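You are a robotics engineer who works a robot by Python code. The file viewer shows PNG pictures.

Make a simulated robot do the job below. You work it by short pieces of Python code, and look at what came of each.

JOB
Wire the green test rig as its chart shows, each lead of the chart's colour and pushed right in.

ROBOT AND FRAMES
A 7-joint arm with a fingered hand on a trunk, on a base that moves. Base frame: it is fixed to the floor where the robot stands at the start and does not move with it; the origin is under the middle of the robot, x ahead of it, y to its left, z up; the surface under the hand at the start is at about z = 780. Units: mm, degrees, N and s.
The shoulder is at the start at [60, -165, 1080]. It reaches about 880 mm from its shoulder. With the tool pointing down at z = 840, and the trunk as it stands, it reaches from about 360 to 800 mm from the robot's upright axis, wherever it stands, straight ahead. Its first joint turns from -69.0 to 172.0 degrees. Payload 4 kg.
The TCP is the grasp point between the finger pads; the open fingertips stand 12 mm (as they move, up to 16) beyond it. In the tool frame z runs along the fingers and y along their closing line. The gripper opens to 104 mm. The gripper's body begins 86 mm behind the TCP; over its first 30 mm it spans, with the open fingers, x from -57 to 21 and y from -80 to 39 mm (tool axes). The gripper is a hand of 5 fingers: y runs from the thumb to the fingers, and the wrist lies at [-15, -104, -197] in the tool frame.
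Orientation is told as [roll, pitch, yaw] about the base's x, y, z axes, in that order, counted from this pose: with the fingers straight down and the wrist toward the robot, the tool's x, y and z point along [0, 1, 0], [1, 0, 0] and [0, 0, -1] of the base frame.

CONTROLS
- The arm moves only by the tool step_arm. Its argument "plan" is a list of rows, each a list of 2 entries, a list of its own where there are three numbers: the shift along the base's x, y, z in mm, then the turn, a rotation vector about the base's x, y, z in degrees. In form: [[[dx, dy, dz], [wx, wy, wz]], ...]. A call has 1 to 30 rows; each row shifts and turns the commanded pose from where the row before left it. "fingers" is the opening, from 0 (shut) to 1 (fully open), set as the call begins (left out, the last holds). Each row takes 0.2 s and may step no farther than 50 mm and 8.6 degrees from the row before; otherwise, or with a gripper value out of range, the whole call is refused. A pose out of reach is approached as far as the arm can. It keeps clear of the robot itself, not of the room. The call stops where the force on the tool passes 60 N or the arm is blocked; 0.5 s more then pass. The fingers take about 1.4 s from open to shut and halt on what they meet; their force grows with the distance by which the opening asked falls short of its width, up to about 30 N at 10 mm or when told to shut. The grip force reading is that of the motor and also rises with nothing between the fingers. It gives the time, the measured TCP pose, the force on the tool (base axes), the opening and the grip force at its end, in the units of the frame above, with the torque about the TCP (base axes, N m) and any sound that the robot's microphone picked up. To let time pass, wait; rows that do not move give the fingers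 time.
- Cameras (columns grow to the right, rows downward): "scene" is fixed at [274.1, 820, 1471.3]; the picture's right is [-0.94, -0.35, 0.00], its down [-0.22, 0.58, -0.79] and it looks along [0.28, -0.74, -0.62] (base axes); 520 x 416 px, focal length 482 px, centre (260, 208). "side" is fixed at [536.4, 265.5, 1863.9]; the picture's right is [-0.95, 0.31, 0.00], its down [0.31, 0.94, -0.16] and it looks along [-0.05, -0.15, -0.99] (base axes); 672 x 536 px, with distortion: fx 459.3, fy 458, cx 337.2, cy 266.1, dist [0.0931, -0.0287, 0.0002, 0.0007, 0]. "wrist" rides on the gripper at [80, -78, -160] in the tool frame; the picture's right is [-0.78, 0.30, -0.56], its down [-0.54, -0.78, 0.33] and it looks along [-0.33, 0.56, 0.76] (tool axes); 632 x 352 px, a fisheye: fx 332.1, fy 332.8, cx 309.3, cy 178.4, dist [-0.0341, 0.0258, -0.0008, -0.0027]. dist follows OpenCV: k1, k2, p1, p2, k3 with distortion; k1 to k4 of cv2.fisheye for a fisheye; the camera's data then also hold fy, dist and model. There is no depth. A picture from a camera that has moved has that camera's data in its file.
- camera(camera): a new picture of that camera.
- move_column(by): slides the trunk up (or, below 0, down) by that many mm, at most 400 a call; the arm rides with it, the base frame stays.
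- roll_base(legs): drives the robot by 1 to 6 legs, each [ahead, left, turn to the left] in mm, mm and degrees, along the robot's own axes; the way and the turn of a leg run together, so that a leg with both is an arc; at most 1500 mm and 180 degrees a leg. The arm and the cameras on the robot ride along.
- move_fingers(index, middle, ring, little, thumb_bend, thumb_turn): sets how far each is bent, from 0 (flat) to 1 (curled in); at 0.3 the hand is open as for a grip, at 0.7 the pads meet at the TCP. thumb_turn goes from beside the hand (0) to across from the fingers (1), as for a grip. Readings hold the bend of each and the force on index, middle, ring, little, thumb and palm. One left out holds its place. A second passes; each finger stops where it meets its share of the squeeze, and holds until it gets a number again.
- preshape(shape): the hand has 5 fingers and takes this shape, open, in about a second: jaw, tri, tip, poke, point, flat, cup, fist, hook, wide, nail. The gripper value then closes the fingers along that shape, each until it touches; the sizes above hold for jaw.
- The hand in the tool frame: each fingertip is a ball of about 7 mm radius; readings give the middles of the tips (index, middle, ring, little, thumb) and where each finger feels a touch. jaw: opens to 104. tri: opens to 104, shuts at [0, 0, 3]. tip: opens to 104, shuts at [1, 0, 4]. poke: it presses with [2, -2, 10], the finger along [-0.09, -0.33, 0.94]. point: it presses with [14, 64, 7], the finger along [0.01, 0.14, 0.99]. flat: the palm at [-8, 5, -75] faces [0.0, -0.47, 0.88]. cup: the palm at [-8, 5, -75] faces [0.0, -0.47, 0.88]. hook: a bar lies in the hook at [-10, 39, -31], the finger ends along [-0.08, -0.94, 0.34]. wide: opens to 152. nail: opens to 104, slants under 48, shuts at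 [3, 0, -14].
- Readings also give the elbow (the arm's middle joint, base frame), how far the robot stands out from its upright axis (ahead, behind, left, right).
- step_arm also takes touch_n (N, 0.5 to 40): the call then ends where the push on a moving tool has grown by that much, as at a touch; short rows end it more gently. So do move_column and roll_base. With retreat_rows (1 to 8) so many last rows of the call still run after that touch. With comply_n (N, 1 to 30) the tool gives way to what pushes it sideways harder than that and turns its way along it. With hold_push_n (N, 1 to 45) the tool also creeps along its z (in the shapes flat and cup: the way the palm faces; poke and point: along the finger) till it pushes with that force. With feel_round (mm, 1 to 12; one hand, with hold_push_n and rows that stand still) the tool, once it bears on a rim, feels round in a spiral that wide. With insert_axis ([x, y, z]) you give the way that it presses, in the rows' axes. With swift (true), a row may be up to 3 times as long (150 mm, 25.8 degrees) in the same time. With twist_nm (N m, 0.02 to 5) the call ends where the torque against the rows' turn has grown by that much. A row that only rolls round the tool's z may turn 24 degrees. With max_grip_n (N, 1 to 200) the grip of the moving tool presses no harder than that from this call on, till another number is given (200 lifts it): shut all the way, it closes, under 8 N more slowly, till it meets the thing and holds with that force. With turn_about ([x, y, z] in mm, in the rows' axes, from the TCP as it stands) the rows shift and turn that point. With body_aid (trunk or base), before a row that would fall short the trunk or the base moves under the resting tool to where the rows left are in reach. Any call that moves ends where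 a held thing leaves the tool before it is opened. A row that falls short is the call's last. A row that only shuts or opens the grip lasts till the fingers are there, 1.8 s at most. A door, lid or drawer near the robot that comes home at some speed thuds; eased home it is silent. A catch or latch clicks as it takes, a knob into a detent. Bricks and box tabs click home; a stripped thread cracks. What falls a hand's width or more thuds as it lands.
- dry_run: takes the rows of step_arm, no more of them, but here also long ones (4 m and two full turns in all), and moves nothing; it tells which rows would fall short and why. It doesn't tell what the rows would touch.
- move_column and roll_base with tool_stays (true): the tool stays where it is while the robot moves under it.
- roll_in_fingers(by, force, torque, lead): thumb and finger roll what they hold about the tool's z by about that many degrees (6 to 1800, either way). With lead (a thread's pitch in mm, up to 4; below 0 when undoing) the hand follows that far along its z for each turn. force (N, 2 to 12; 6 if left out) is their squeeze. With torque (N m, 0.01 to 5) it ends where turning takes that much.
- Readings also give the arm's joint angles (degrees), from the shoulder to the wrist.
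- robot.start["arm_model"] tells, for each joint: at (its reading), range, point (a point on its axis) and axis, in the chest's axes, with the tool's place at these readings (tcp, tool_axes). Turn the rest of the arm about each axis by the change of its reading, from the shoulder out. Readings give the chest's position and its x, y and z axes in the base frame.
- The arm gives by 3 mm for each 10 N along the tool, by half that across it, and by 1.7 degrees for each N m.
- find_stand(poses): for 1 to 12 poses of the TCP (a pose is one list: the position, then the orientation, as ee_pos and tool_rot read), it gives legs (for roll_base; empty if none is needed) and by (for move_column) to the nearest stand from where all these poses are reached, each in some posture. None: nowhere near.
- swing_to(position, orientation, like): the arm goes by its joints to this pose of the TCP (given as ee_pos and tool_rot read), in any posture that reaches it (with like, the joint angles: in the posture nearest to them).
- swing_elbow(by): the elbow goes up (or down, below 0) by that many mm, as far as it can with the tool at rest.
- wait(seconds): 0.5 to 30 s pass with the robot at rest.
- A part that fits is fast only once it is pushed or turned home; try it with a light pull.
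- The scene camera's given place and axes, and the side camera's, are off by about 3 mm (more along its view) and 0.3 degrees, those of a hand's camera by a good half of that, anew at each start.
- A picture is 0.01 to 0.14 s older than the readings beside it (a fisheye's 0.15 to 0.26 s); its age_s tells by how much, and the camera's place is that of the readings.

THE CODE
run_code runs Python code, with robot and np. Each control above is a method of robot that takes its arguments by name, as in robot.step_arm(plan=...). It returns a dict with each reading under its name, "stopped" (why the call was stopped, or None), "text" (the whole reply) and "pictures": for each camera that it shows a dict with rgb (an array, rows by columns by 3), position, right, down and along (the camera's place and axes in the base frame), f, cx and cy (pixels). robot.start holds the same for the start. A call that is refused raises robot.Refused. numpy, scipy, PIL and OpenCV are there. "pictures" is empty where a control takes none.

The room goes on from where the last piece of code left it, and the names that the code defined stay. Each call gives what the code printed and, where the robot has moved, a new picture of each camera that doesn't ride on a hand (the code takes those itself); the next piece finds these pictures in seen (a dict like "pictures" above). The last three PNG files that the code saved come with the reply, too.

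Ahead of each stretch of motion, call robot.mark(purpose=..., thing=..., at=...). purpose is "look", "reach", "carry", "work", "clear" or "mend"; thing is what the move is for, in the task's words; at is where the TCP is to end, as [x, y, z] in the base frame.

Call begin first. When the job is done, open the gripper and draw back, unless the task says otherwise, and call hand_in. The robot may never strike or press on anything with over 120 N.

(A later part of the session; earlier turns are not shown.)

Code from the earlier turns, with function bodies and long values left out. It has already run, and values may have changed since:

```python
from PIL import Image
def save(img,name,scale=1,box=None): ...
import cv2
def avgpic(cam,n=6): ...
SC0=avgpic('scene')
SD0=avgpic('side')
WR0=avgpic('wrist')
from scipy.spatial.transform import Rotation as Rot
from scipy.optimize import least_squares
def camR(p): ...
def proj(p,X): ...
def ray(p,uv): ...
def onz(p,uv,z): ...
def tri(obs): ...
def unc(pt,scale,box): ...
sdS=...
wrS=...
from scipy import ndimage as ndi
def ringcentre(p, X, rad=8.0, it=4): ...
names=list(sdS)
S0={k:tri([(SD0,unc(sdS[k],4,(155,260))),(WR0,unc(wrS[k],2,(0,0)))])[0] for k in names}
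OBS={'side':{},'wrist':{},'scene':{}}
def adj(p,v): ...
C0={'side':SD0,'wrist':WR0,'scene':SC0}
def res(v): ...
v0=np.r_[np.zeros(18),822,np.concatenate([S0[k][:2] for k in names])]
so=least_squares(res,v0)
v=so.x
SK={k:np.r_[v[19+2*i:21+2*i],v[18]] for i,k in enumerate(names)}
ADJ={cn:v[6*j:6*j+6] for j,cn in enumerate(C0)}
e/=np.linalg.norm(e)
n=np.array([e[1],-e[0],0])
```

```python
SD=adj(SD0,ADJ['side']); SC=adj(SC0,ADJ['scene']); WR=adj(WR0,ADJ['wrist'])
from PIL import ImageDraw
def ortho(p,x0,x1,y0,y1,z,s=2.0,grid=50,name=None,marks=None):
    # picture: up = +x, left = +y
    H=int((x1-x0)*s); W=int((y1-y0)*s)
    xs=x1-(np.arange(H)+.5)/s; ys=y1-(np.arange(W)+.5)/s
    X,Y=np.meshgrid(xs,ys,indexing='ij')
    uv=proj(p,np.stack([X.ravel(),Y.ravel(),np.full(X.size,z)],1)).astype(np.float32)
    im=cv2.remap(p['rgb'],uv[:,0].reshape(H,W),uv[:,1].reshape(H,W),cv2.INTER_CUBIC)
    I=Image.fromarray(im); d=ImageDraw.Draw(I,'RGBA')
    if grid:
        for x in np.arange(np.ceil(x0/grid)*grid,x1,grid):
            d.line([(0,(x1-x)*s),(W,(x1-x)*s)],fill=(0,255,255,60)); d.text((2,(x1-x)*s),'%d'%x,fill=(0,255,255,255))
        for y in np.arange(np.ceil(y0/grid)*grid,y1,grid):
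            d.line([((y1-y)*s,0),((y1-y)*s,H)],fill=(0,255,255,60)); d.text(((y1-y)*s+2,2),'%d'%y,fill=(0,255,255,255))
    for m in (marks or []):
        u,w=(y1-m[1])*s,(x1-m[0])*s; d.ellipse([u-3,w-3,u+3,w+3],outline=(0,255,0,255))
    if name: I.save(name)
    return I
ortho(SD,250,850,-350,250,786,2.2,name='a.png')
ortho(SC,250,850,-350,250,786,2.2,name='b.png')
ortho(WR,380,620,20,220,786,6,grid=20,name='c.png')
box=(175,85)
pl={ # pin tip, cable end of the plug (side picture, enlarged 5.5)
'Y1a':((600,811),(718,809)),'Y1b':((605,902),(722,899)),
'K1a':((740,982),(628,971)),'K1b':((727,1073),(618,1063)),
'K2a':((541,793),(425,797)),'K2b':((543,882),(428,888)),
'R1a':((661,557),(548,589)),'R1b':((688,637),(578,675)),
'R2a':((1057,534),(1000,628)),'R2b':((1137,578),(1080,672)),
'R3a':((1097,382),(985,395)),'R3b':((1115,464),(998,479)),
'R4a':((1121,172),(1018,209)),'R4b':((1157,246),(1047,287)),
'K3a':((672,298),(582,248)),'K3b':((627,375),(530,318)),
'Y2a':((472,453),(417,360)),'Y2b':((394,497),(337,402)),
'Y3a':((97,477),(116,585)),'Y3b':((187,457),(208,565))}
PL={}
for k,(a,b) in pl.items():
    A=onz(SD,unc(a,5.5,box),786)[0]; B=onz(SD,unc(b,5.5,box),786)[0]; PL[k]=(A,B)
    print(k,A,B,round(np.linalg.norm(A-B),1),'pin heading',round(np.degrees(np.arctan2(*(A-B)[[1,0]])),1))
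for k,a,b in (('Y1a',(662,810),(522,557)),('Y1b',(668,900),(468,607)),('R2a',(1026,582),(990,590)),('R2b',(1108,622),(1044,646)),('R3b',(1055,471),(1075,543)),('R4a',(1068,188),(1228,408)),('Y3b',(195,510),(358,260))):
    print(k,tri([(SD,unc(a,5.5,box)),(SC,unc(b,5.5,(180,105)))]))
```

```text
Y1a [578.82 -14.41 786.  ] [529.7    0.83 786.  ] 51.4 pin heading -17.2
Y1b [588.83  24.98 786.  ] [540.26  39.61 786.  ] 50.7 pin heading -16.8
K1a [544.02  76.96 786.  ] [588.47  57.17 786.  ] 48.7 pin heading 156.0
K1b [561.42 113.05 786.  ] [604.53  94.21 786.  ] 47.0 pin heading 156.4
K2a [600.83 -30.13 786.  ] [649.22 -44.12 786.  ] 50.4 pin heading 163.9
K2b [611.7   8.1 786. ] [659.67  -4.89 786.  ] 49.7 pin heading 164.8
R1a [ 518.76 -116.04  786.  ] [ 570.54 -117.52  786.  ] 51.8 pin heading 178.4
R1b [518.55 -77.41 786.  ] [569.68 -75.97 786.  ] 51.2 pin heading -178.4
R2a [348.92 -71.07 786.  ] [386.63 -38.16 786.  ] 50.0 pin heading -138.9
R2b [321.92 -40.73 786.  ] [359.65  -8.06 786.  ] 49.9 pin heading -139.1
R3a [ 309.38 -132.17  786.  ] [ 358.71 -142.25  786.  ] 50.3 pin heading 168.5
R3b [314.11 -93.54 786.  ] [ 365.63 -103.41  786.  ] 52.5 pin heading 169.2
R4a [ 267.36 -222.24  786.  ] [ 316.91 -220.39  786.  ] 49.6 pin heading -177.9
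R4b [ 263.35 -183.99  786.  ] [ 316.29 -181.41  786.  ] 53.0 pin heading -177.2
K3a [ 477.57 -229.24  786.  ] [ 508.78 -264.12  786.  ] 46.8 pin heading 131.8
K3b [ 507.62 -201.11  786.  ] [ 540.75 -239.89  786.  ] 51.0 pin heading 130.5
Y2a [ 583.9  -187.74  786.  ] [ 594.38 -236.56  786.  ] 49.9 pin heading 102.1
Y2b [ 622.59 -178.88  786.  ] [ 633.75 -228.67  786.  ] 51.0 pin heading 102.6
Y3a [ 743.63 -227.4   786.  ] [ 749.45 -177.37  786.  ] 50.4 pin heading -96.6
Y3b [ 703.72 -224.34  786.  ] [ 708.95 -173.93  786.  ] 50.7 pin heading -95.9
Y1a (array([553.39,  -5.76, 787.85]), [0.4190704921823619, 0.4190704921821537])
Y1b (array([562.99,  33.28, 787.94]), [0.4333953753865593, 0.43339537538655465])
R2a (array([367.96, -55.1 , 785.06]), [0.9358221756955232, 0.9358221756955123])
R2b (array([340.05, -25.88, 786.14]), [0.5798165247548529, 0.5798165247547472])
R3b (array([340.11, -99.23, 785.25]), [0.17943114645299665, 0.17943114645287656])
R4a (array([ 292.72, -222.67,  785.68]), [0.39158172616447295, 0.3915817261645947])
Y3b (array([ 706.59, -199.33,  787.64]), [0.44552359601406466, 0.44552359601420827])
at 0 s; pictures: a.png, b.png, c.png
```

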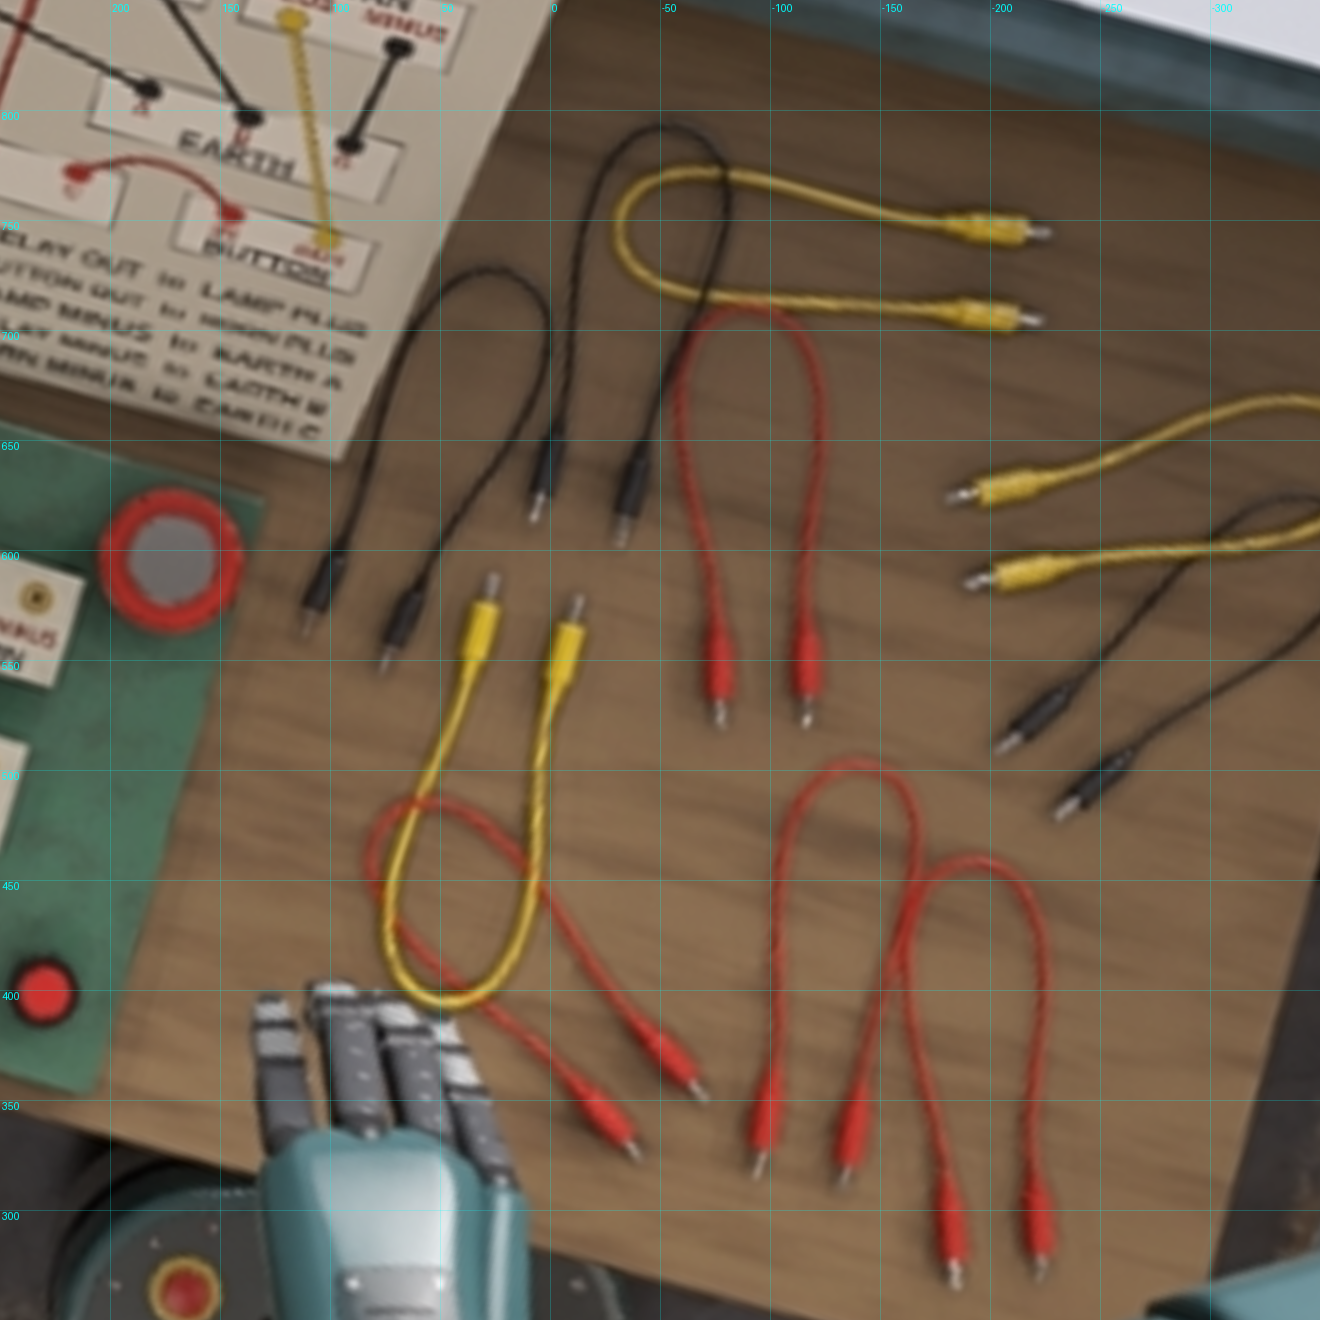

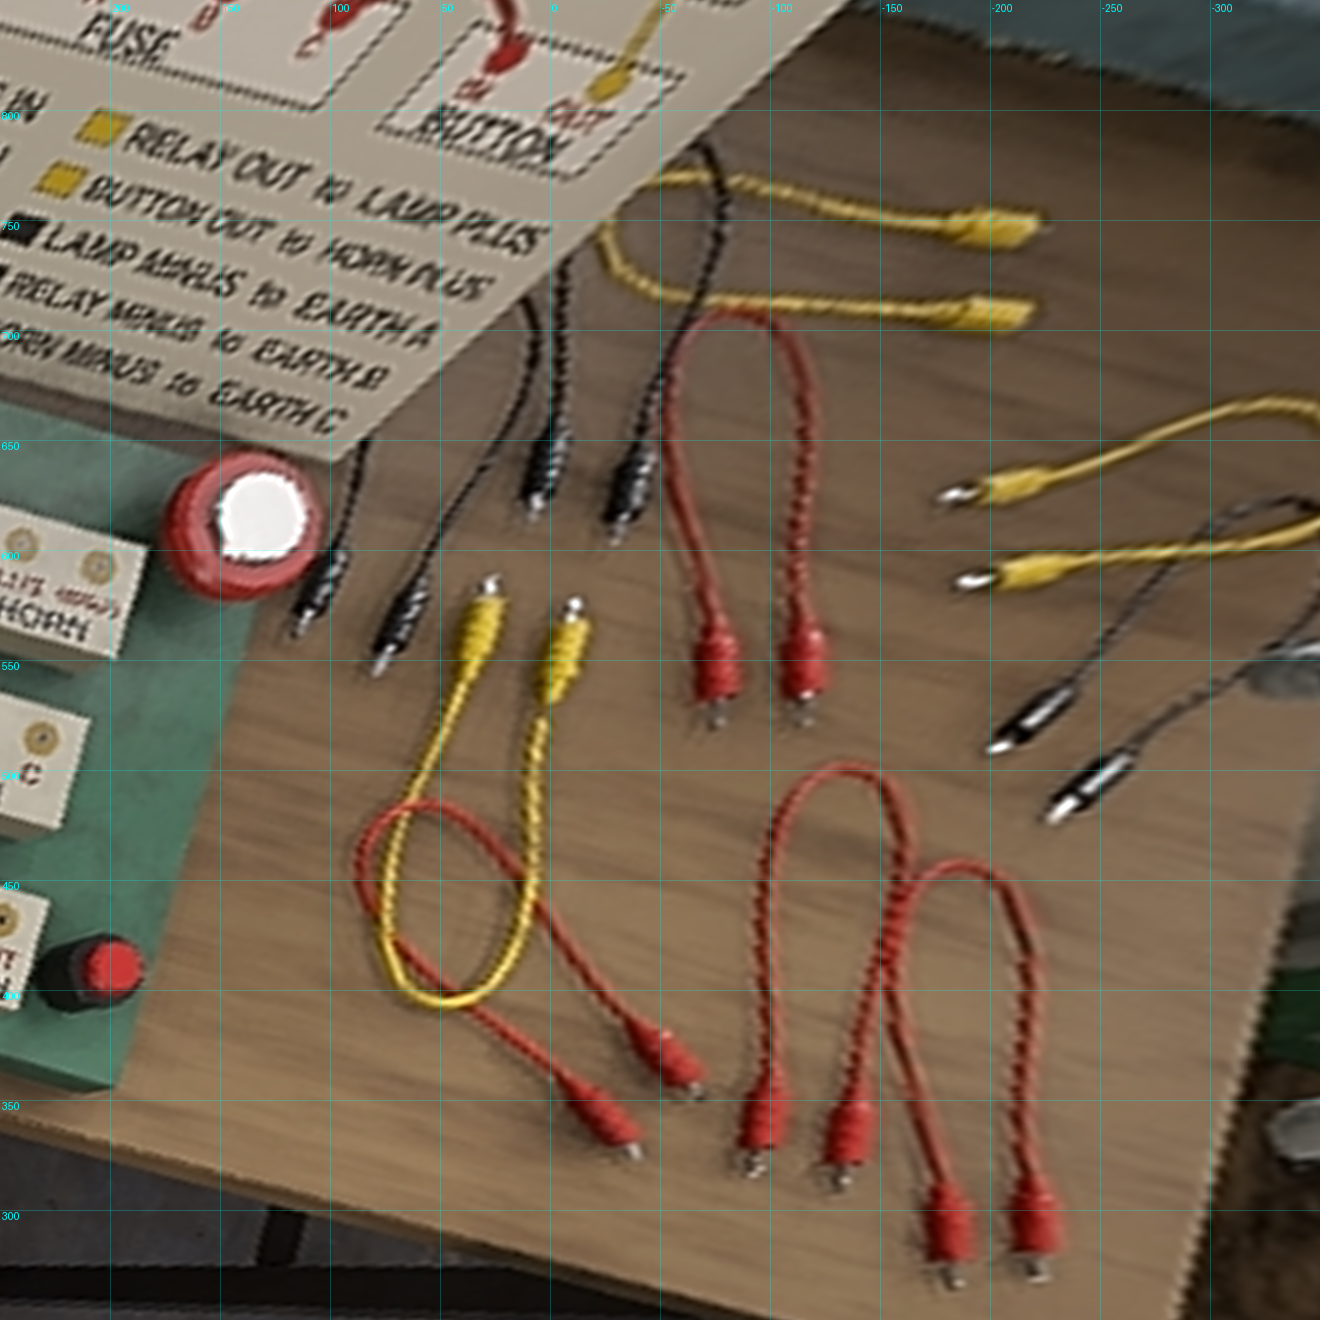

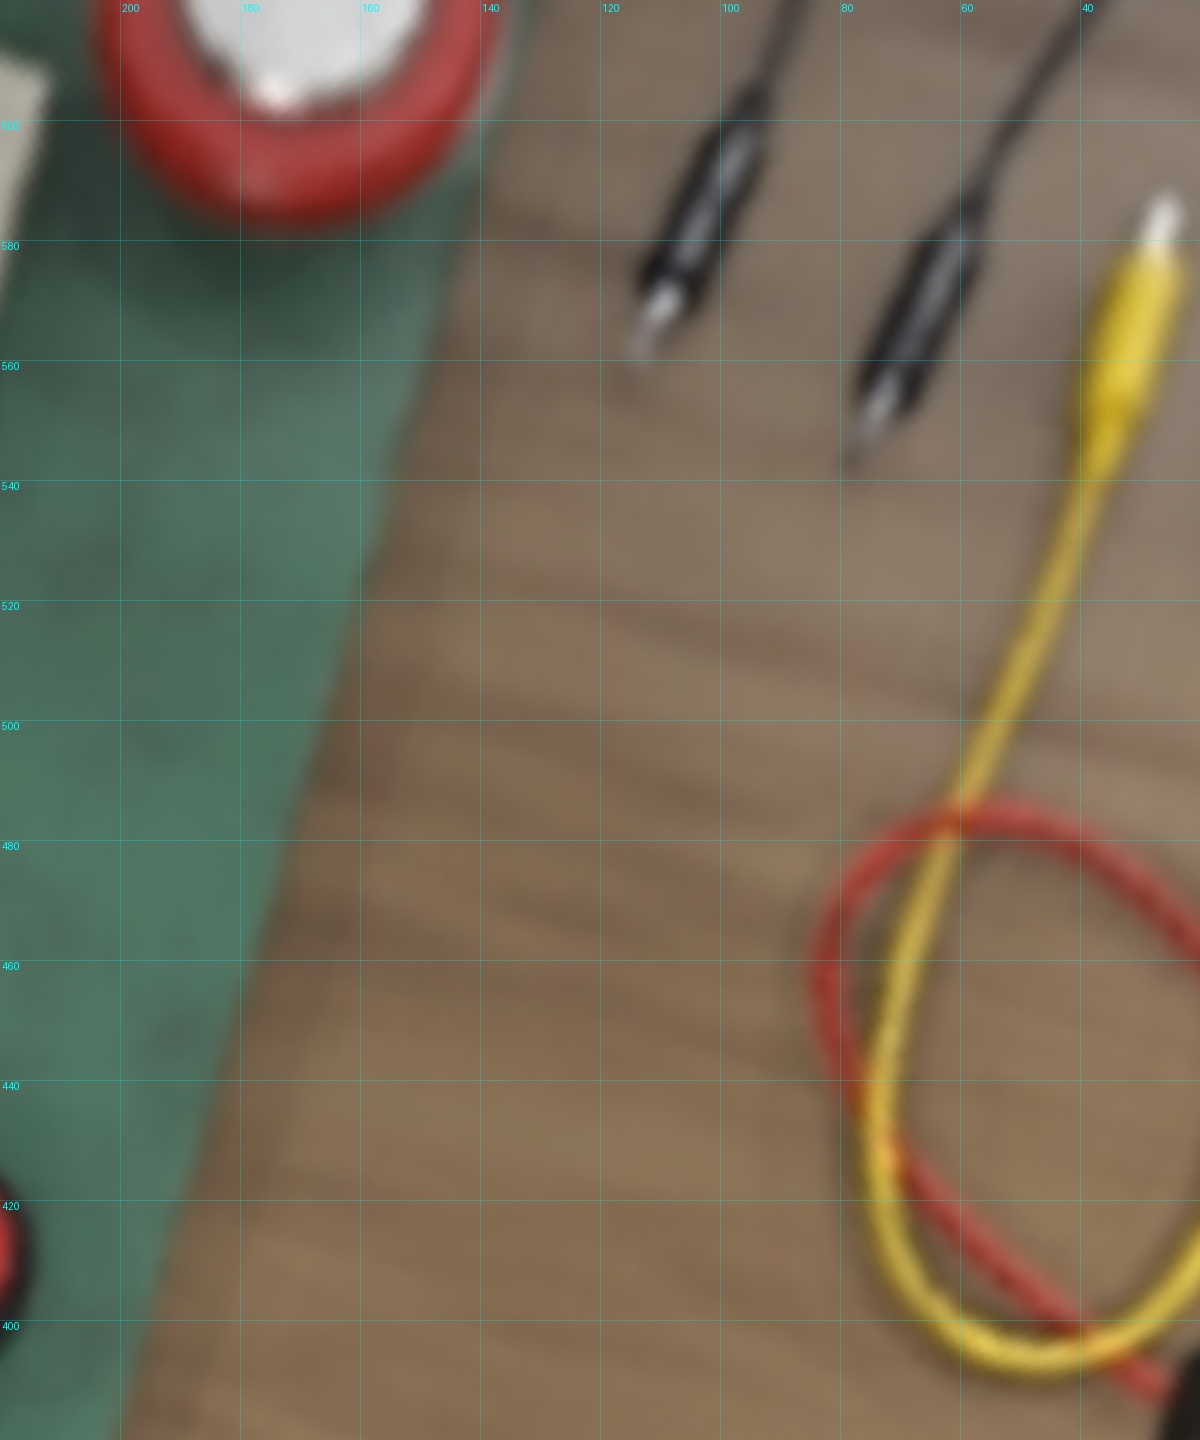

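```python
robot.mark(purpose='reach',thing='first lead: fingertip pinch for its plug',at=[371,158,1086])
r=robot.preshape(shape='tip'); print(r['text'])
sc=robot.camera(camera='scene')['pictures']['scene']; wr=robot.camera(camera='wrist')['pictures']['wrist']; sd=robot.camera(camera='side')['pictures']['side']
save(sc['rgb'],'a.png',6,(290,0,520,170)); save(wr['rgb'],'b.png',2); save(sd['rgb'],'c.png',6,(350,130,560,290))
```

```text
time: 0.9
ee_pos: [370.9, 158.2, 1086.1]
tool_rot: [0.0, 0.1, 0.0]
wrist_force: [-0.4, 0.2, -0.2]
wrist_torque: [-0.01, -0.01, 0.01]
finger_gap: 103.3
grasp_force: 0.0
shape: tip
bend: [0.31, 0.9, 0.92, 0.92, 0.3, 0.97]
finger forces: [0.1, 0.0, 0.0, 0.1, 0.0, 0.0]
fingertips: [[0.3, 58.3, 2.6], [-8.8, -4.4, -41.8], [-24.9, -6.4, -50.0], [-35.8, -9.4, -55.0], [0.0, -58.7, 2.4]]
joint angles: [116.7, 2.3, -74.0, 107.9, 84.6, -107.8, 103.3]
elbow: [360.4, -159.1, 1235.0]
trunk travel left (down, up): [-575.0, 335.0]
robot x, y, heading: [-2.6, 2.2, 0.2]
stands out: [441.0, 240.0, 240.0, 240.0]
chest position: [2.5, -1.3, 1079.3]
chest axes: [[1.0, 0.0, -0.0022], [0.0, 1.0, 0.0006], [0.0022, -0.0006, 1.0]]
at 1 s; pictures: scene, side, a.png, b.png, c.png
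```

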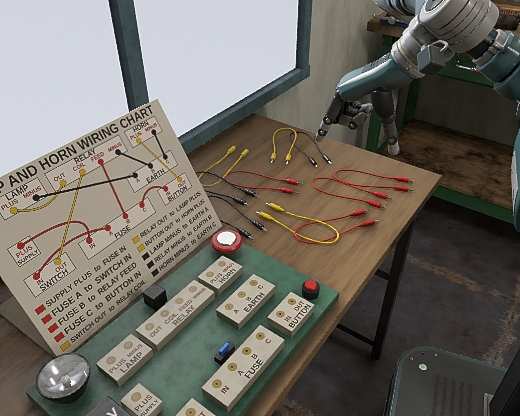

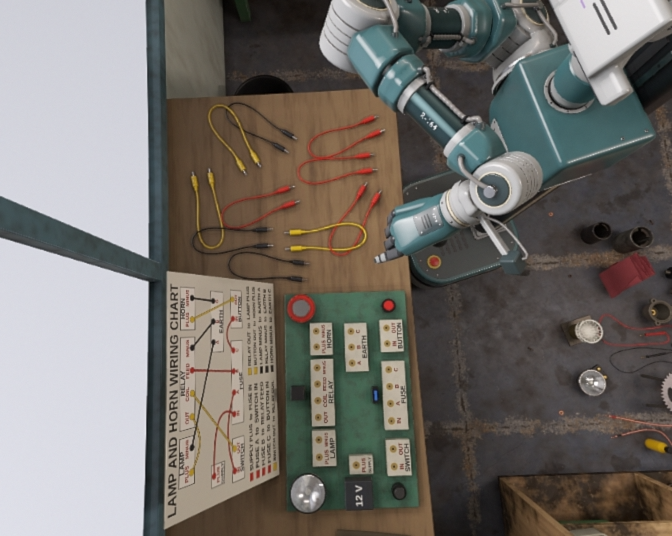

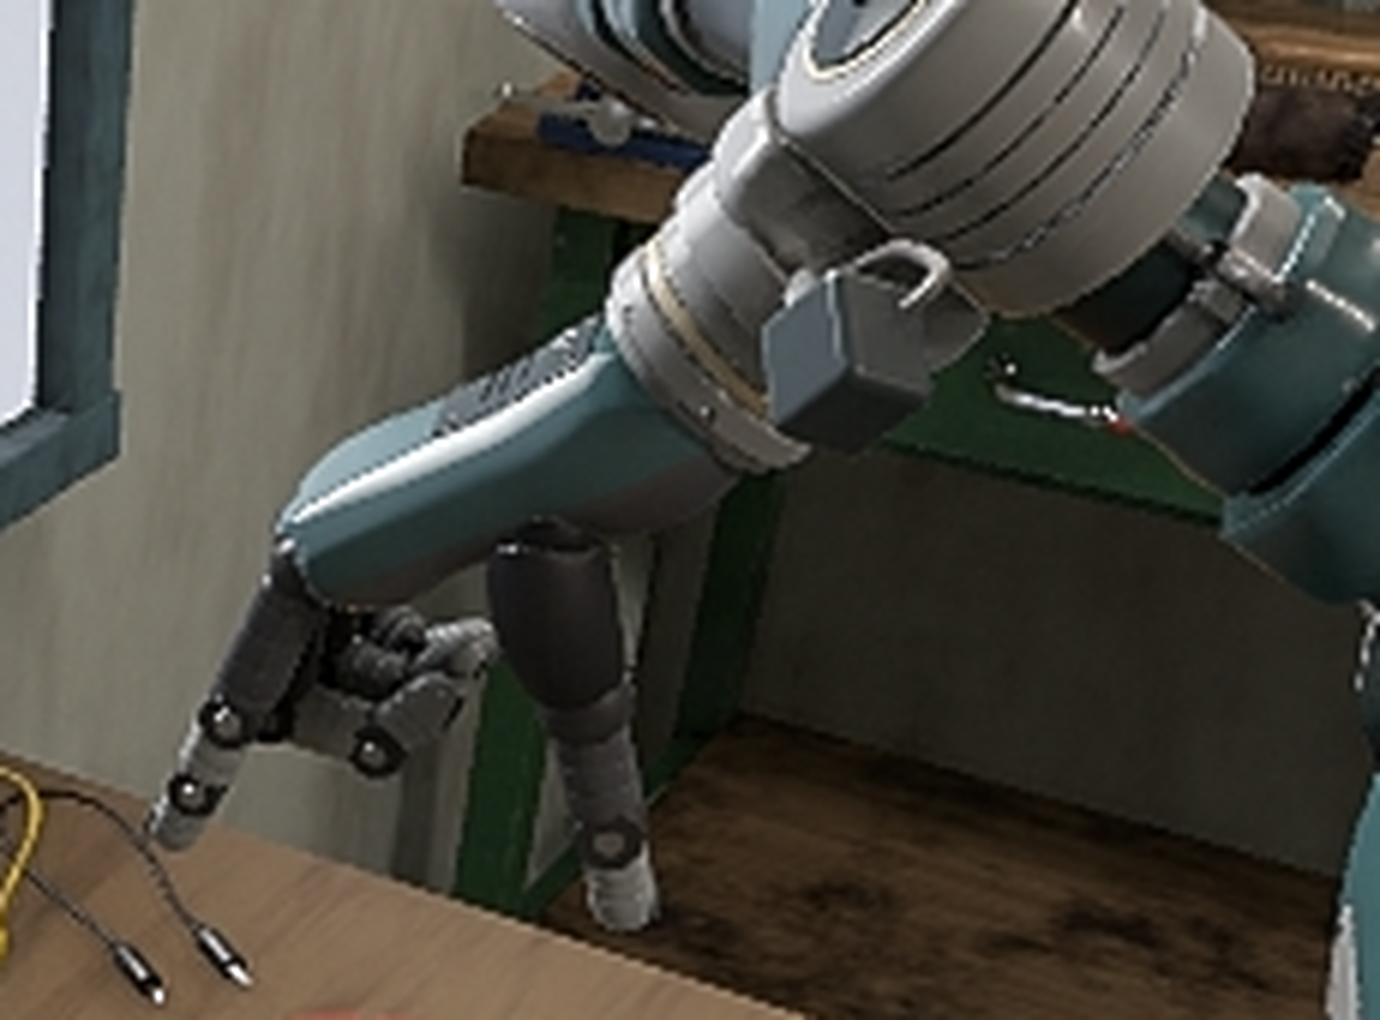

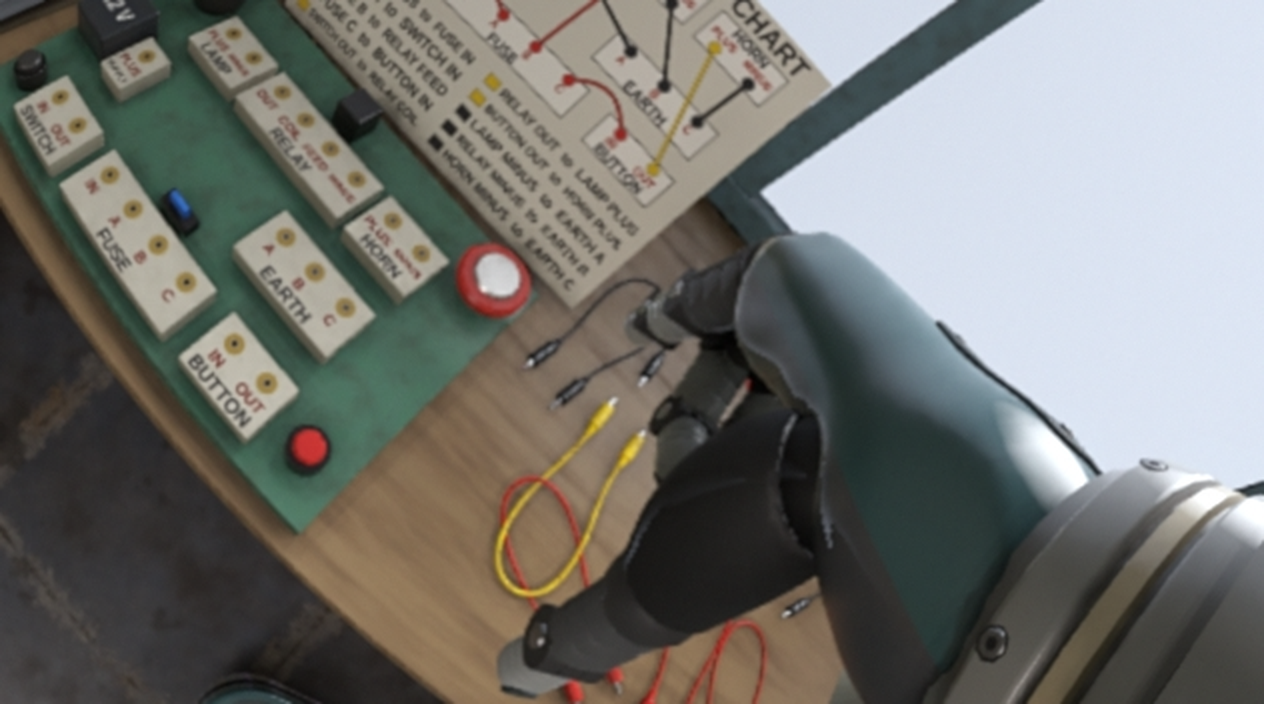

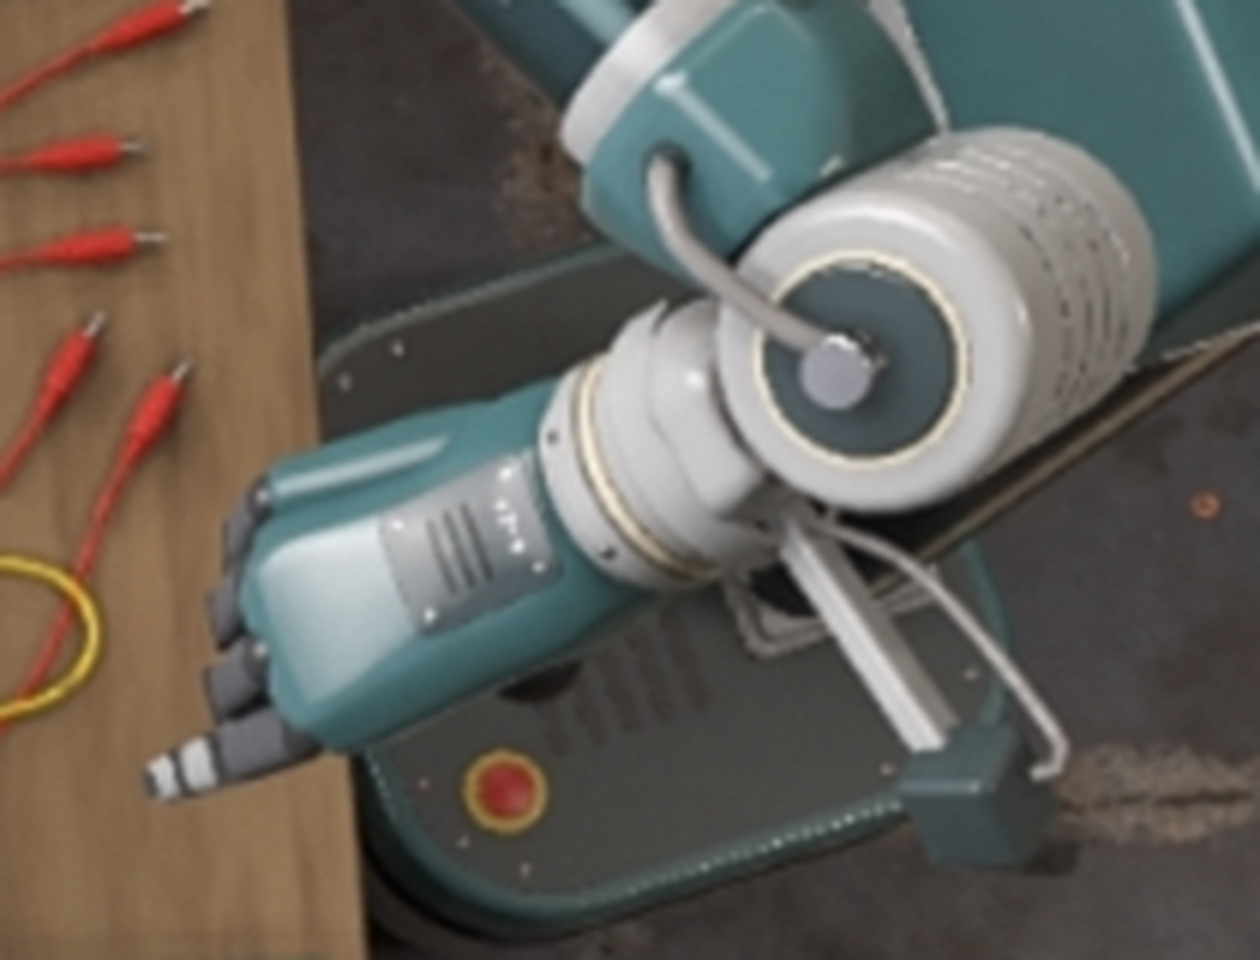

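```python
import time
AM=robot.start['arm_model']
Q0=np.array(AM['at']); PT=np.array(AM['point']); AX=np.array(AM['axis']); AX/=np.linalg.norm(AX,axis=1)[:,None]
RNG=np.array(AM['range']); TCP0=np.array(AM['tcp']); TR0=np.array(AM['tool_axes']).T
def rv(v): return Rot.from_rotvec(np.radians(v)).as_matrix()
def rax(a,t):
    K=np.array([[0,-a[2],a[1]],[a[2],0,-a[0]],[-a[1],a[0],0]]); return np.eye(3)+np.sin(t)*K+(1-np.cos(t))*K@K
def fk(q,full=False):
    R=np.eye(3); t=np.zeros(3); pts=[]; axs=[]
    for i in range(7):
        pts.append(R@PT[i]+t); axs.append(R@AX[i])
        Ri=rax(AX[i],np.radians(q[i]-Q0[i])); t=R@(PT[i]-Ri@PT[i])+t; R=R@Ri
    p=R@TCP0+t
    return (p,R@TR0,np.array(pts),np.array(axs)) if full else (p,R@TR0)
RT0=np.array([[0,1,0],[1,0,0],[0,0,-1.]]).T
def rpy2R(r): return Rot.from_euler('xyz',r,degrees=True).as_matrix()@RT0
def R2rpy(R): return Rot.from_matrix(R@RT0.T).as_euler('xyz',degrees=True)
E=e.copy(); N=n.copy(); O=SK['HORN_MINUS'].copy()
def rig(X): X=np.array(X,float); return np.stack([(X-O)@E,(X-O)@N,X[...,2]],-1)
def unrig(a,b,z): return np.r_[(O+a*E+b*N)[:2],z]
bs=(155,260); bc=(0,90)
for nm,a,b in (('chart top right',(49,44),(787,45)),('chart bottom right',(473,93),(1110,680)),('horn top',(584,192),(1133,738)),('relay top',(572,533),(772,1005))):
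    X,er=tri([(SD,unc(a,4,bs)),(SC,unc(b,5,bc))]); print(nm,X,rig(X),np.round(er,1))
for nm,a,b in (('button top',(935,182),(1103,224)),('fuse top',(882,541),(670,536))):
    X,er=tri([(SD,unc(a,4,bs)),(SC,unc(b,5,(90,240)))]); print(nm,X,rig(X),np.round(er,1))
for nm,a,b in (('12V top',(817,940),(290,20)),('switch top',(980,930),(75,150)),('board corner',(1000,124),(297*2.5,532*2.5))):
    X,er=tri([(SD,unc(a,4,bs)),(WR,unc(b,5,(0,0)))]); print(nm,X,rig(X),np.round(er,1))
X,er=tri([(SD,unc((610,932),4,bs)),(SC,(63,372))]); print('lamp',X,rig(X),er)
for nm,a in (('b1',(518,137)),('b2',(1000,124)),('b3',(1054,987)),('b4',(529,1003))): print(nm,rig(onz(SD,unc(a,4,bs),800)[0]))
for nm,a in (('chart bl',(497,857)),('table edge',(1020,100)),('table edge',(1112,1080))): print(nm,rig(onz(SD,unc(a,4,bs),780)[0]))
print('table corner',rig(onz(SC,(442,175),780)[0]),'back corner',rig(onz(SC,(254,114),780)[0]),'robot',rig([0,0,0]))
Rt=rpy2R(r['tool_rot']); pt=np.array(r['ee_pos'])
for nm,a,xt in (('mid DIP',(376,748),-2),('mid PIP',(255,715),-2),('ring DIP',(385,655),-19),('little DIP',(400,622),-33),('index PIP',(222,718),12),('index DIP',(192,793),9),('index MCP',(290,552),19),('thumb IP',(610,846),9),('cam',(850,370),85),('wrist drum',(1050,130),-15)):
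    d=ray(SC,unc(a,6,(290,0)))[0]; o=Rt.T@(SC['position']-pt); dd=Rt.T@d; print(nm,o+dd*(xt-o[0])/dd[0])
print(rig(onz(SD,[(490,115),(545,170),(655,135),(510,70)],700)))
ortho(SD,350,780,100,680,800,2.2,name='a.png')
```

```text
chart top right [ 787.24   55.17 1041.78] [-112.91  252.63 1041.78] [0.2 0.2]
chart bottom right [640.6   95.05 782.72] [-115.96  100.7   782.72] [0.9 0.9]
horn top [592.68 175.39 830.61] [-52.37  32.09 830.61] [0. 0.]
relay top [654.15 349.16 831.12] [131.68  42.1  831.12] [0.2 0.2]
button top [403.23 231.52 823.09] [ -51.89 -165.51  823.09] [0.1 0.1]
fuse top [495.65 406.89 821.39] [ 142.41 -126.24  821.39] [0.1 0.1]
12V top [592.93 580.47 834.81] [336.37 -81.81 834.81] [0.5 0.5]
switch top [512.18 603.93 825.19] [ 336.13 -165.9   825.19] [0.9 0.9]
board corner [353.52 210.9  801.16] [ -85.68 -207.4   801.16] [0.2 0.2]
lamp [692.77 541.82 839.69] [327.42  24.87 839.69] [0.17273579063799094, 0.17273579063784034]
b1 [-87.72  71.98 800.  ]
b2 [ -85.95 -207.53  800.  ]
b3 [ 372.58 -206.76  800.  ]
b4 [371.67  71.   800.  ]
chart bl [305.39  90.06 780.  ]
table edge [-101.82 -223.14  780.  ]
table edge [ 424.53 -237.13  780.  ]
table corner [-601.55 -212.7   780.  ] back corner [-579.21  368.44  780.  ] robot [-387.65 -487.17    0.  ]
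mid DIP [ -2.     6.14 -26.58]
mid PIP [ -2.    37.98 -30.12]
ring DIP [-19.     9.47 -43.96]
little DIP [-33.     8.87 -46.84]
index PIP [ 12.    43.5  -35.17]
index DIP [  9.    50.22 -10.83]
index MCP [ 19.    29.23 -85.33]
thumb IP [  9.   -56.05 -16.57]
cam [  85.    -88.3  -169.89]
wrist drum [ -15.   -116.25 -189.16]
[[-557.95 -472.48  700.  ]
 [-399.76 -601.22  700.  ]
 [-479.83 -882.7   700.  ]
 [-681.6  -533.46  700.  ]]
at 1 s; pictures: a.png
```

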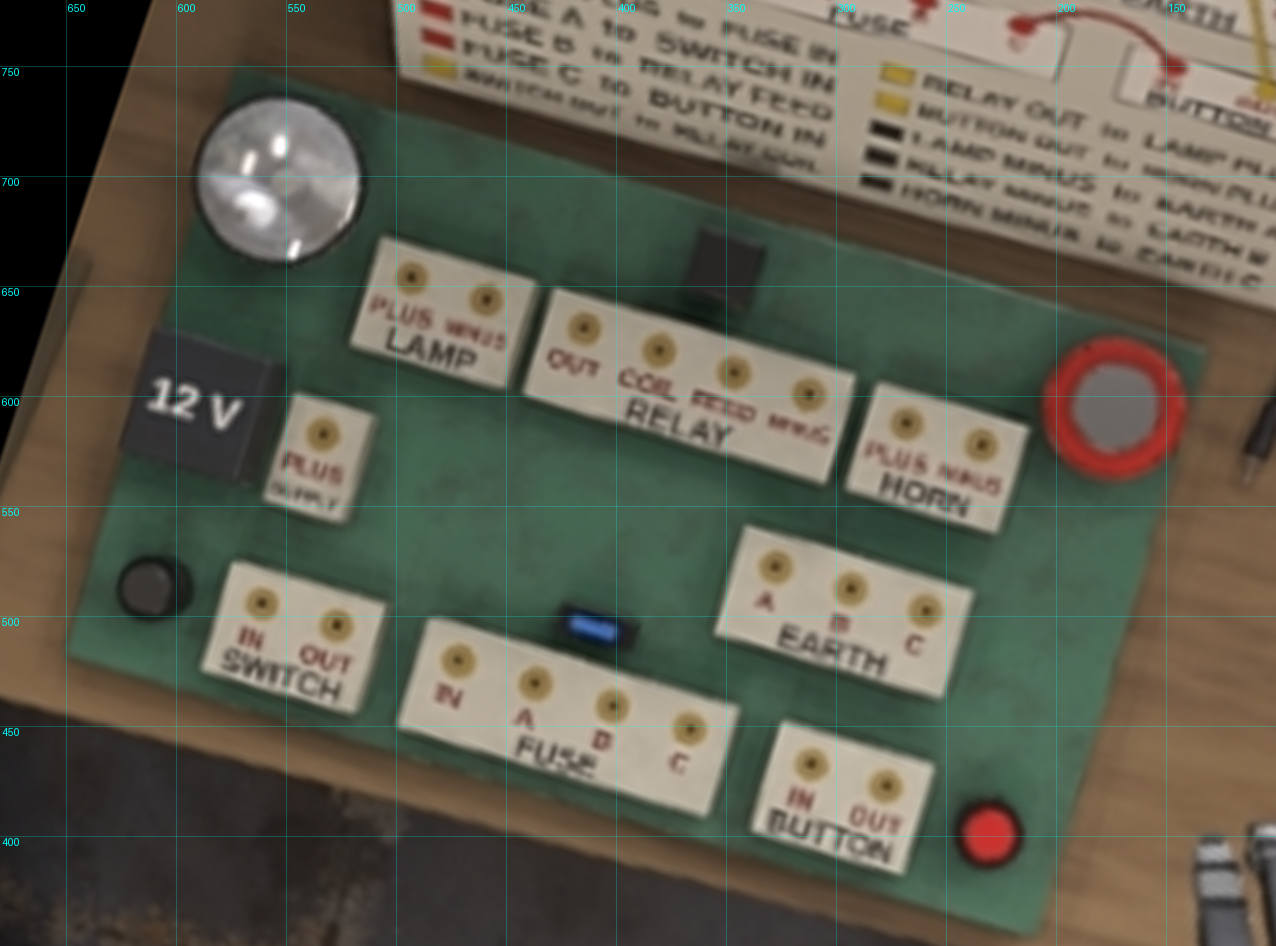

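```python
DN=np.array([0,0,-1.])
def hv(h): return np.array([np.cos(np.radians(h)),np.sin(np.radians(h)),0])
def Rlean(hx,t):
    # tool x has the heading hx; t>0 leans tool z toward tool +x (little finger side down)
    x0=hv(hx); z0=DN; y=np.cross(z0,x0); c,s=np.cos(np.radians(t)),np.sin(np.radians(t))
    return np.array([c*x0-s*z0,y,s*x0+c*z0]).T
def ik(p,R,q,qref=None,it=60):
    q=np.array(q,float); mid=RNG.mean(1); half=(RNG[:,1]-RNG[:,0])/2
    for i in range(it):
        pp,RR,pts,axs=fk(q,True)
        er=np.r_[(p-pp)/300,Rot.from_matrix(R@RR.T).as_rotvec()]
        J=np.r_[np.cross(axs,pp-pts).T/300,axs.T]
        Ji=J.T@np.linalg.inv(J@J.T+1e-4*np.eye(6))
        g=-((q-mid)/half)**5*0.3 if qref is None else np.radians(qref-q)*0.3
        dq=Ji@er+((np.eye(7)-Ji@J)@g if i<it-8 else 0)
        dq*=min(1,0.3/np.abs(dq).max()); q=np.clip(q+np.degrees(dq),RNG[:,0],RNG[:,1])
    pp,RR=fk(q); return q,np.linalg.norm(p-pp)+3*np.degrees(np.linalg.norm(Rot.from_matrix(R@RR.T).as_rotvec()))
def tochest(p,R,st):
    Rb=rv([0,0,st[2]]); return Rb.T@(np.array(p)-[st[0],st[1],st[3]]),Rb.T@R
def margin(q): return np.min(np.minimum(q-RNG[:,0],RNG[:,1]-q))
def head(k): A,B=PL[k]; return np.degrees(np.arctan2(*(A-B)[[1,0]]))
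def gp(k,s=29): A,B=PL[k]; return A+(B-A)/np.linalg.norm(B-A)*s
for k in PL: print(k,rig(gp(k)),round(head(k)))
qn=np.array([50,20,-40,80,0,-30,30.])
for st in ([0,0,0,1080],[130,200,-16,1080],[130,200,-16,1200],[160,330,-16,1150]):
    print('STAND',st,rig(np.r_[st[:2],0]))
    for k in ('R1b','R2b','R3b','R4b','K1a','K2b','K3b','Y2a'):
        q,er=ik(*tochest(gp(k),Rlean(head(k),42),st),qn); print(' ',k,q.round(),round(er,1),round(margin(q)))
    for k in ('SUPPLY_PLUS','LAMP_PLUS','SWITCH_IN','BUTTON_OUT','HORN_MINUS'):
        q,er=ik(*tochest(SK[k]+[0,0,20],Rlean(164,-48),st),qn); print(' ',k,q.round(),round(er,1),round(margin(q)))
```

```text
Y1a [-237.95   43.27  786.  ] -17
Y1b [-197.57   41.77  786.  ] -17
K1a [-164.38   41.87  786.  ] 156
K1b [-124.65   48.43  786.  ] 156
K2a [-247.15  126.81  786.  ] 164
K2b [-206.91  126.47  786.  ] 165
R1a [-345.45   71.32  786.  ] 178
R1b [-306.87   59.77  786.  ] -178
R2a [-333.07 -116.76  786.  ] -139
R2b [-311.63 -151.13  786.  ] -139
R3a [-424.86 -124.18  786.  ] 168
R3b [-386.1  -130.57  786.  ] 169
R4a [-516.35 -140.52  786.  ] -178
R4b [-480.47 -155.26  786.  ] -177
K3a [-488.33   60.28  786.  ] 132
K3b [-453.43   80.83  786.  ] 131
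Y2a [-428.76  139.8   786.  ] 102
Y2b [-409.23  174.66  786.  ] 103
Y3a [-367.73  285.51  786.  ] -97
Y3b [-376.1  246.   786. ] -96
STAND [0, 0, 0, 1080] [-387.65 -487.17    0.  ]
  R1b [  72.   11.  -67.   22.  111. -110.  -63.] 0.0 5
  R2b [ 72.  23. -92.  85. 125. -99. -53.] 0.0 16
  R3b [ 44.  54. -57. 104. 117. -81. -27.] 0.0 34
  R4b [ 50.  65. -68. 106. 124. -88. -44.] 0.0 27
  K1a [ 63.  11. -54.  44. 104. -84. -29.] 0.0 31
  K2b [  77.   -1.  -61.    3.  109. -101.  -57.] 50.8 1
  K3b [ 41.  49. -34.  71. 110. -81. -23.] 0.0 34
  Y2a [ 34.  49. -27.  80.  95. -60.   3.] 0.0 55
  SUPPLY_PLUS [ 73. -23. -86.  23.  20. -51.   3.] 488.7 0
  LAMP_PLUS [ -20.  -23. -142.    2.  -31.  115.   75.] 1610.7 0
  SWITCH_IN [ 69. -23. -87.  36.  14. -64.   9.] 477.8 0
  BUTTON_OUT [ 57. -10. -85. 103.   4. -88.   8.] 0.0 13
  HORN_MINUS [ 66.  -0. -80.  88.  16. -66.   1.] 0.0 23
STAND [130, 200, -16, 1080] [-159.12 -418.79    0.  ]
  R1b [  73.   29.  -86.   52.  125. -109.  -67.] 0.0 6
  R2b [  79.   41. -105.  110.  121.  -99.  -64.] 0.0 16
  R3b [ 52.  69. -71. 103. 125. -92. -52.] 0.0 23
  R4b [  63.   75.  -85.  100.  122. -103.  -71.] 0.0 12
  K1a [ 58.  29. -63.  73. 114. -88. -31.] 0.0 27
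  K2b [  71.   11.  -67.   27.  112. -107.  -58.] 0.0 8
  K3b [ 53.  52. -50.  55. 119. -97. -45.] 0.0 18
  Y2a [ 39.  50. -27.  66. 106. -78. -20.] 0.0 37
  SUPPLY_PLUS [ 53. -23. -88.  82.   5. -76.   1.] 123.0 0
  LAMP_PLUS [ 63. -23. -88.  77.  14. -66.   1.] 39.8 0
  SWITCH_IN [ 28. -23. -87.  87. -16. -83. -13.] 180.7 0
  BUTTON_OUT [  2.   1. -74. 143. -22. -89. -43.] 0.0 1
  HORN_MINUS [ 54.  18. -79. 128.  14. -74.  -7.] 0.0 16
STAND [130, 200, -16, 1200] [-159.12 -418.79    0.  ]
  R1b [  62.   16.  -79.   26.  110. -109.  -83.] 0.0 6
  R2b [  64.   36. -104.   96.  108.  -96.  -72.] 0.0 19
  R3b [ 40.  60. -71.  90. 116. -88. -63.] 0.0 27
  R4b [ 48.  66. -83.  86. 114. -95. -81.] 0.0 20
  K1a [ 50.  22. -62.  57. 107. -86. -45.] 0.0 29
  K2b [  66.    0.  -68.    2.  106. -104.  -77.] 30.1 0
  K3b [ 49.  39. -45.  31. 108. -97. -62.] 0.0 18
  Y2a [ 35.  39. -24.  48. 101. -77. -37.] 0.0 38
  SUPPLY_PLUS [ 31. -23. -87.  70. -15. -60.  -6.] 85.9 0
  LAMP_PLUS [ 42. -23. -86.  66.  -5. -54.  -5.] 32.0 0
  SWITCH_IN [ 13. -23. -87.  74. -30. -64. -12.] 107.8 0
  BUTTON_OUT [  0.  17. -76. 130. -26. -65. -28.] 0.0 14
  HORN_MINUS [ 31.  19. -75. 117.  -1. -58. -18.] 0.0 27
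STAND [160, 330, -16, 1150] [ -25.94 -426.63    0.  ]
  R1b [  68.   19.  -78.    8.  100. -115. -103.] 42.7 0
  R2b [  73.   55. -108.  102.  107. -103.  -85.] 0.0 12
  R3b [  50.   71.  -77.   79.  122. -100.  -78.] 0.0 15
  R4b [  60.   72.  -91.   71.  115. -107.  -99.] 0.0 8
  K1a [ 55.  37. -65.  60. 116. -94. -51.] 0.0 21
  K2b [  71.   11.  -69.    2.  105. -114.  -84.] 30.7 0
  K3b [  61.   46.  -47.   19.  105. -112.  -70.] 60.2 3
  Y2a [ 64.  38. -32.   2.  97. -95. -61.] 22.9 0
  SUPPLY_PLUS [ 33.  -8. -83. 105.  -9. -74. -13.] 0.0 15
  LAMP_PLUS [ 45.  -3. -82. 101.   2. -66.  -9.] 0.0 20
  SWITCH_IN [ 11. -12. -83. 109. -25. -76. -25.] 0.0 11
  BUTTON_OUT [  4.  45. -71. 144. -17. -62. -21.] 88.7 0
  HORN_MINUS [ 36.  45. -71. 133.  12. -51. -17.] 0.0 11
at 1 s; pictures: none, as the robot has not moved
```

```python
for nm,uv,z in (('cup1',(592,234),50),('cup2',(630,240),50),('redbox',(605,275),50),('cup3',(570,330),50),('lamp',(580,383),30),('crate corner top',(500,478),350),('crate corner top',(500,478),250),('crate r',(672,474),300),('base corner',(420,270),250),('base corner',(520,240),250),('base corner',(405,190),250)):
    X=onz(SD,uv,z)[0]; print(nm,X,rig(X))
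save(SD0['rgb'],'a.png',3,(380,0,672,536))
save(SC0['rgb'],'b.png',4,(260,150,520,416))
import itertools
def ikb(p,R,st,seeds=(qn,)):
    best=None
    for s in seeds:
        q,er=ik(*tochest(p,R,st),s,it=35); m=margin(q) if er<1 else -er/10
        if best is None or m>best[1]: best=(q,m)
    return best
T_pick=[(gp(k),Rlean(head(k),42)) for k in ('R1b','R2b','R3b','R4b','K1a','K2b','K3b','Y2a')]
T_ins=[(SK[k]+[0,0,20],Rlean(164,-48)) for k in ('SUPPLY_PLUS','LAMP_PLUS','SWITCH_IN','BUTTON_OUT','HORN_MINUS')]
t0=time.time()
for hd in (-16,5,25,45):
  for ee in (-300,-200,-100,0):
    for z in (1150,):
        c=unrig(ee,-420,0); st=[c[0],c[1],hd,z]
        print(hd,ee,z,[int(ikb(p,R,st)[1]) for p,R in T_pick],[int(ikb(p,R,st)[1]) for p,R in T_ins])
print(time.time()-t0)
```

```text
cup1 [-546.49  187.13   50.  ] [ -362.07 -1064.24    50.  ]
cup2 [-671.51  254.63   50.  ] [ -332.53 -1203.22    50.  ]
redbox [-528.14  353.18   50.  ] [ -197.58 -1093.42    50.  ]
cup3 [-320.59  508.96   50.  ] [  10.37 -938.17   50.  ]
lamp [-285.24  705.47   30.  ] [ 208.87 -959.62   30.  ]
crate corner top [197.81 812.98 350.  ] [ 448.13 -526.44  350.  ]
crate corner top [175.44 849.09 250.  ] [ 476.47 -558.07  250.  ]
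crate r [-313.25  969.47  300.  ] [  454.29 -1060.88   300.  ]
base corner [182.47 129.51 250.  ] [-211.97 -348.58  250.  ]
base corner [-186.84  138.08  250.  ] [-307.8  -705.35  250.  ]
base corner [ 134.23 -165.14  250.  ] [-508.28 -311.84  250.  ]
-16 -300 1150 [10, 19, 34, 25, 30, -3, 34, 56] [-42, -39, -43, 13, 18]
-16 -200 1150 [8, 18, 28, 19, 31, -1, 24, 46] [-19, -14, -22, 13, 27]
-16 -100 1150 [3, 15, 21, 12, 26, -1, 9, 33] [3, 8, 0, 0, 15]
-16 0 1150 [-4, 10, 12, 5, 20, -3, -6, -4] [19, 24, 15, -11, 8]
5 -300 1150 [18, 24, 31, 32, 41, 22, 39, 50] [-20, -12, -26, 22, 32]
5 -200 1150 [15, 22, 31, 35, 38, 19, 31, 46] [5, 12, -2, 7, 16]
5 -100 1150 [10, 19, 25, 29, 33, 14, 15, 37] [19, 27, 11, -6, 5]
5 0 1150 [3, 18, 22, 22, 27, 5, -5, -2] [23, 26, 22, -15, 0]
25 -300 1150 [25, 28, 17, 23, 47, 28, 0, 36] [10, 18, 2, 16, 21]
25 -200 1150 [23, 23, 17, 23, 35, 25, 38, 33] [24, 33, 15, 0, 7]
25 -100 1150 [20, 24, 19, 18, 10, 20, 18, 24] [27, 32, 23, -10, -2]
25 0 1150 [12, 30, 37, 9, 2, 11, -9, -6] [14, 15, 14, -13, -6]
45 -300 1150 [5, 22, 27, 32, -1, 20, 11, 7] [33, 41, 24, 7, 11]
45 -200 1150 [5, 20, 36, 40, 7, -4, 9, 9] [26, 34, 21, -5, -1]
45 -100 1150 [7, 24, 0, 6, 41, -4, -1, 6] [21, 21, 21, -11, -8]
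45 0 1150 [15, 21, 4, 5, 36, 15, -15, -13] [4, 6, 5, -7, -5]
8.101776123046875
at 1 s; pictures: a.png, b.png
```

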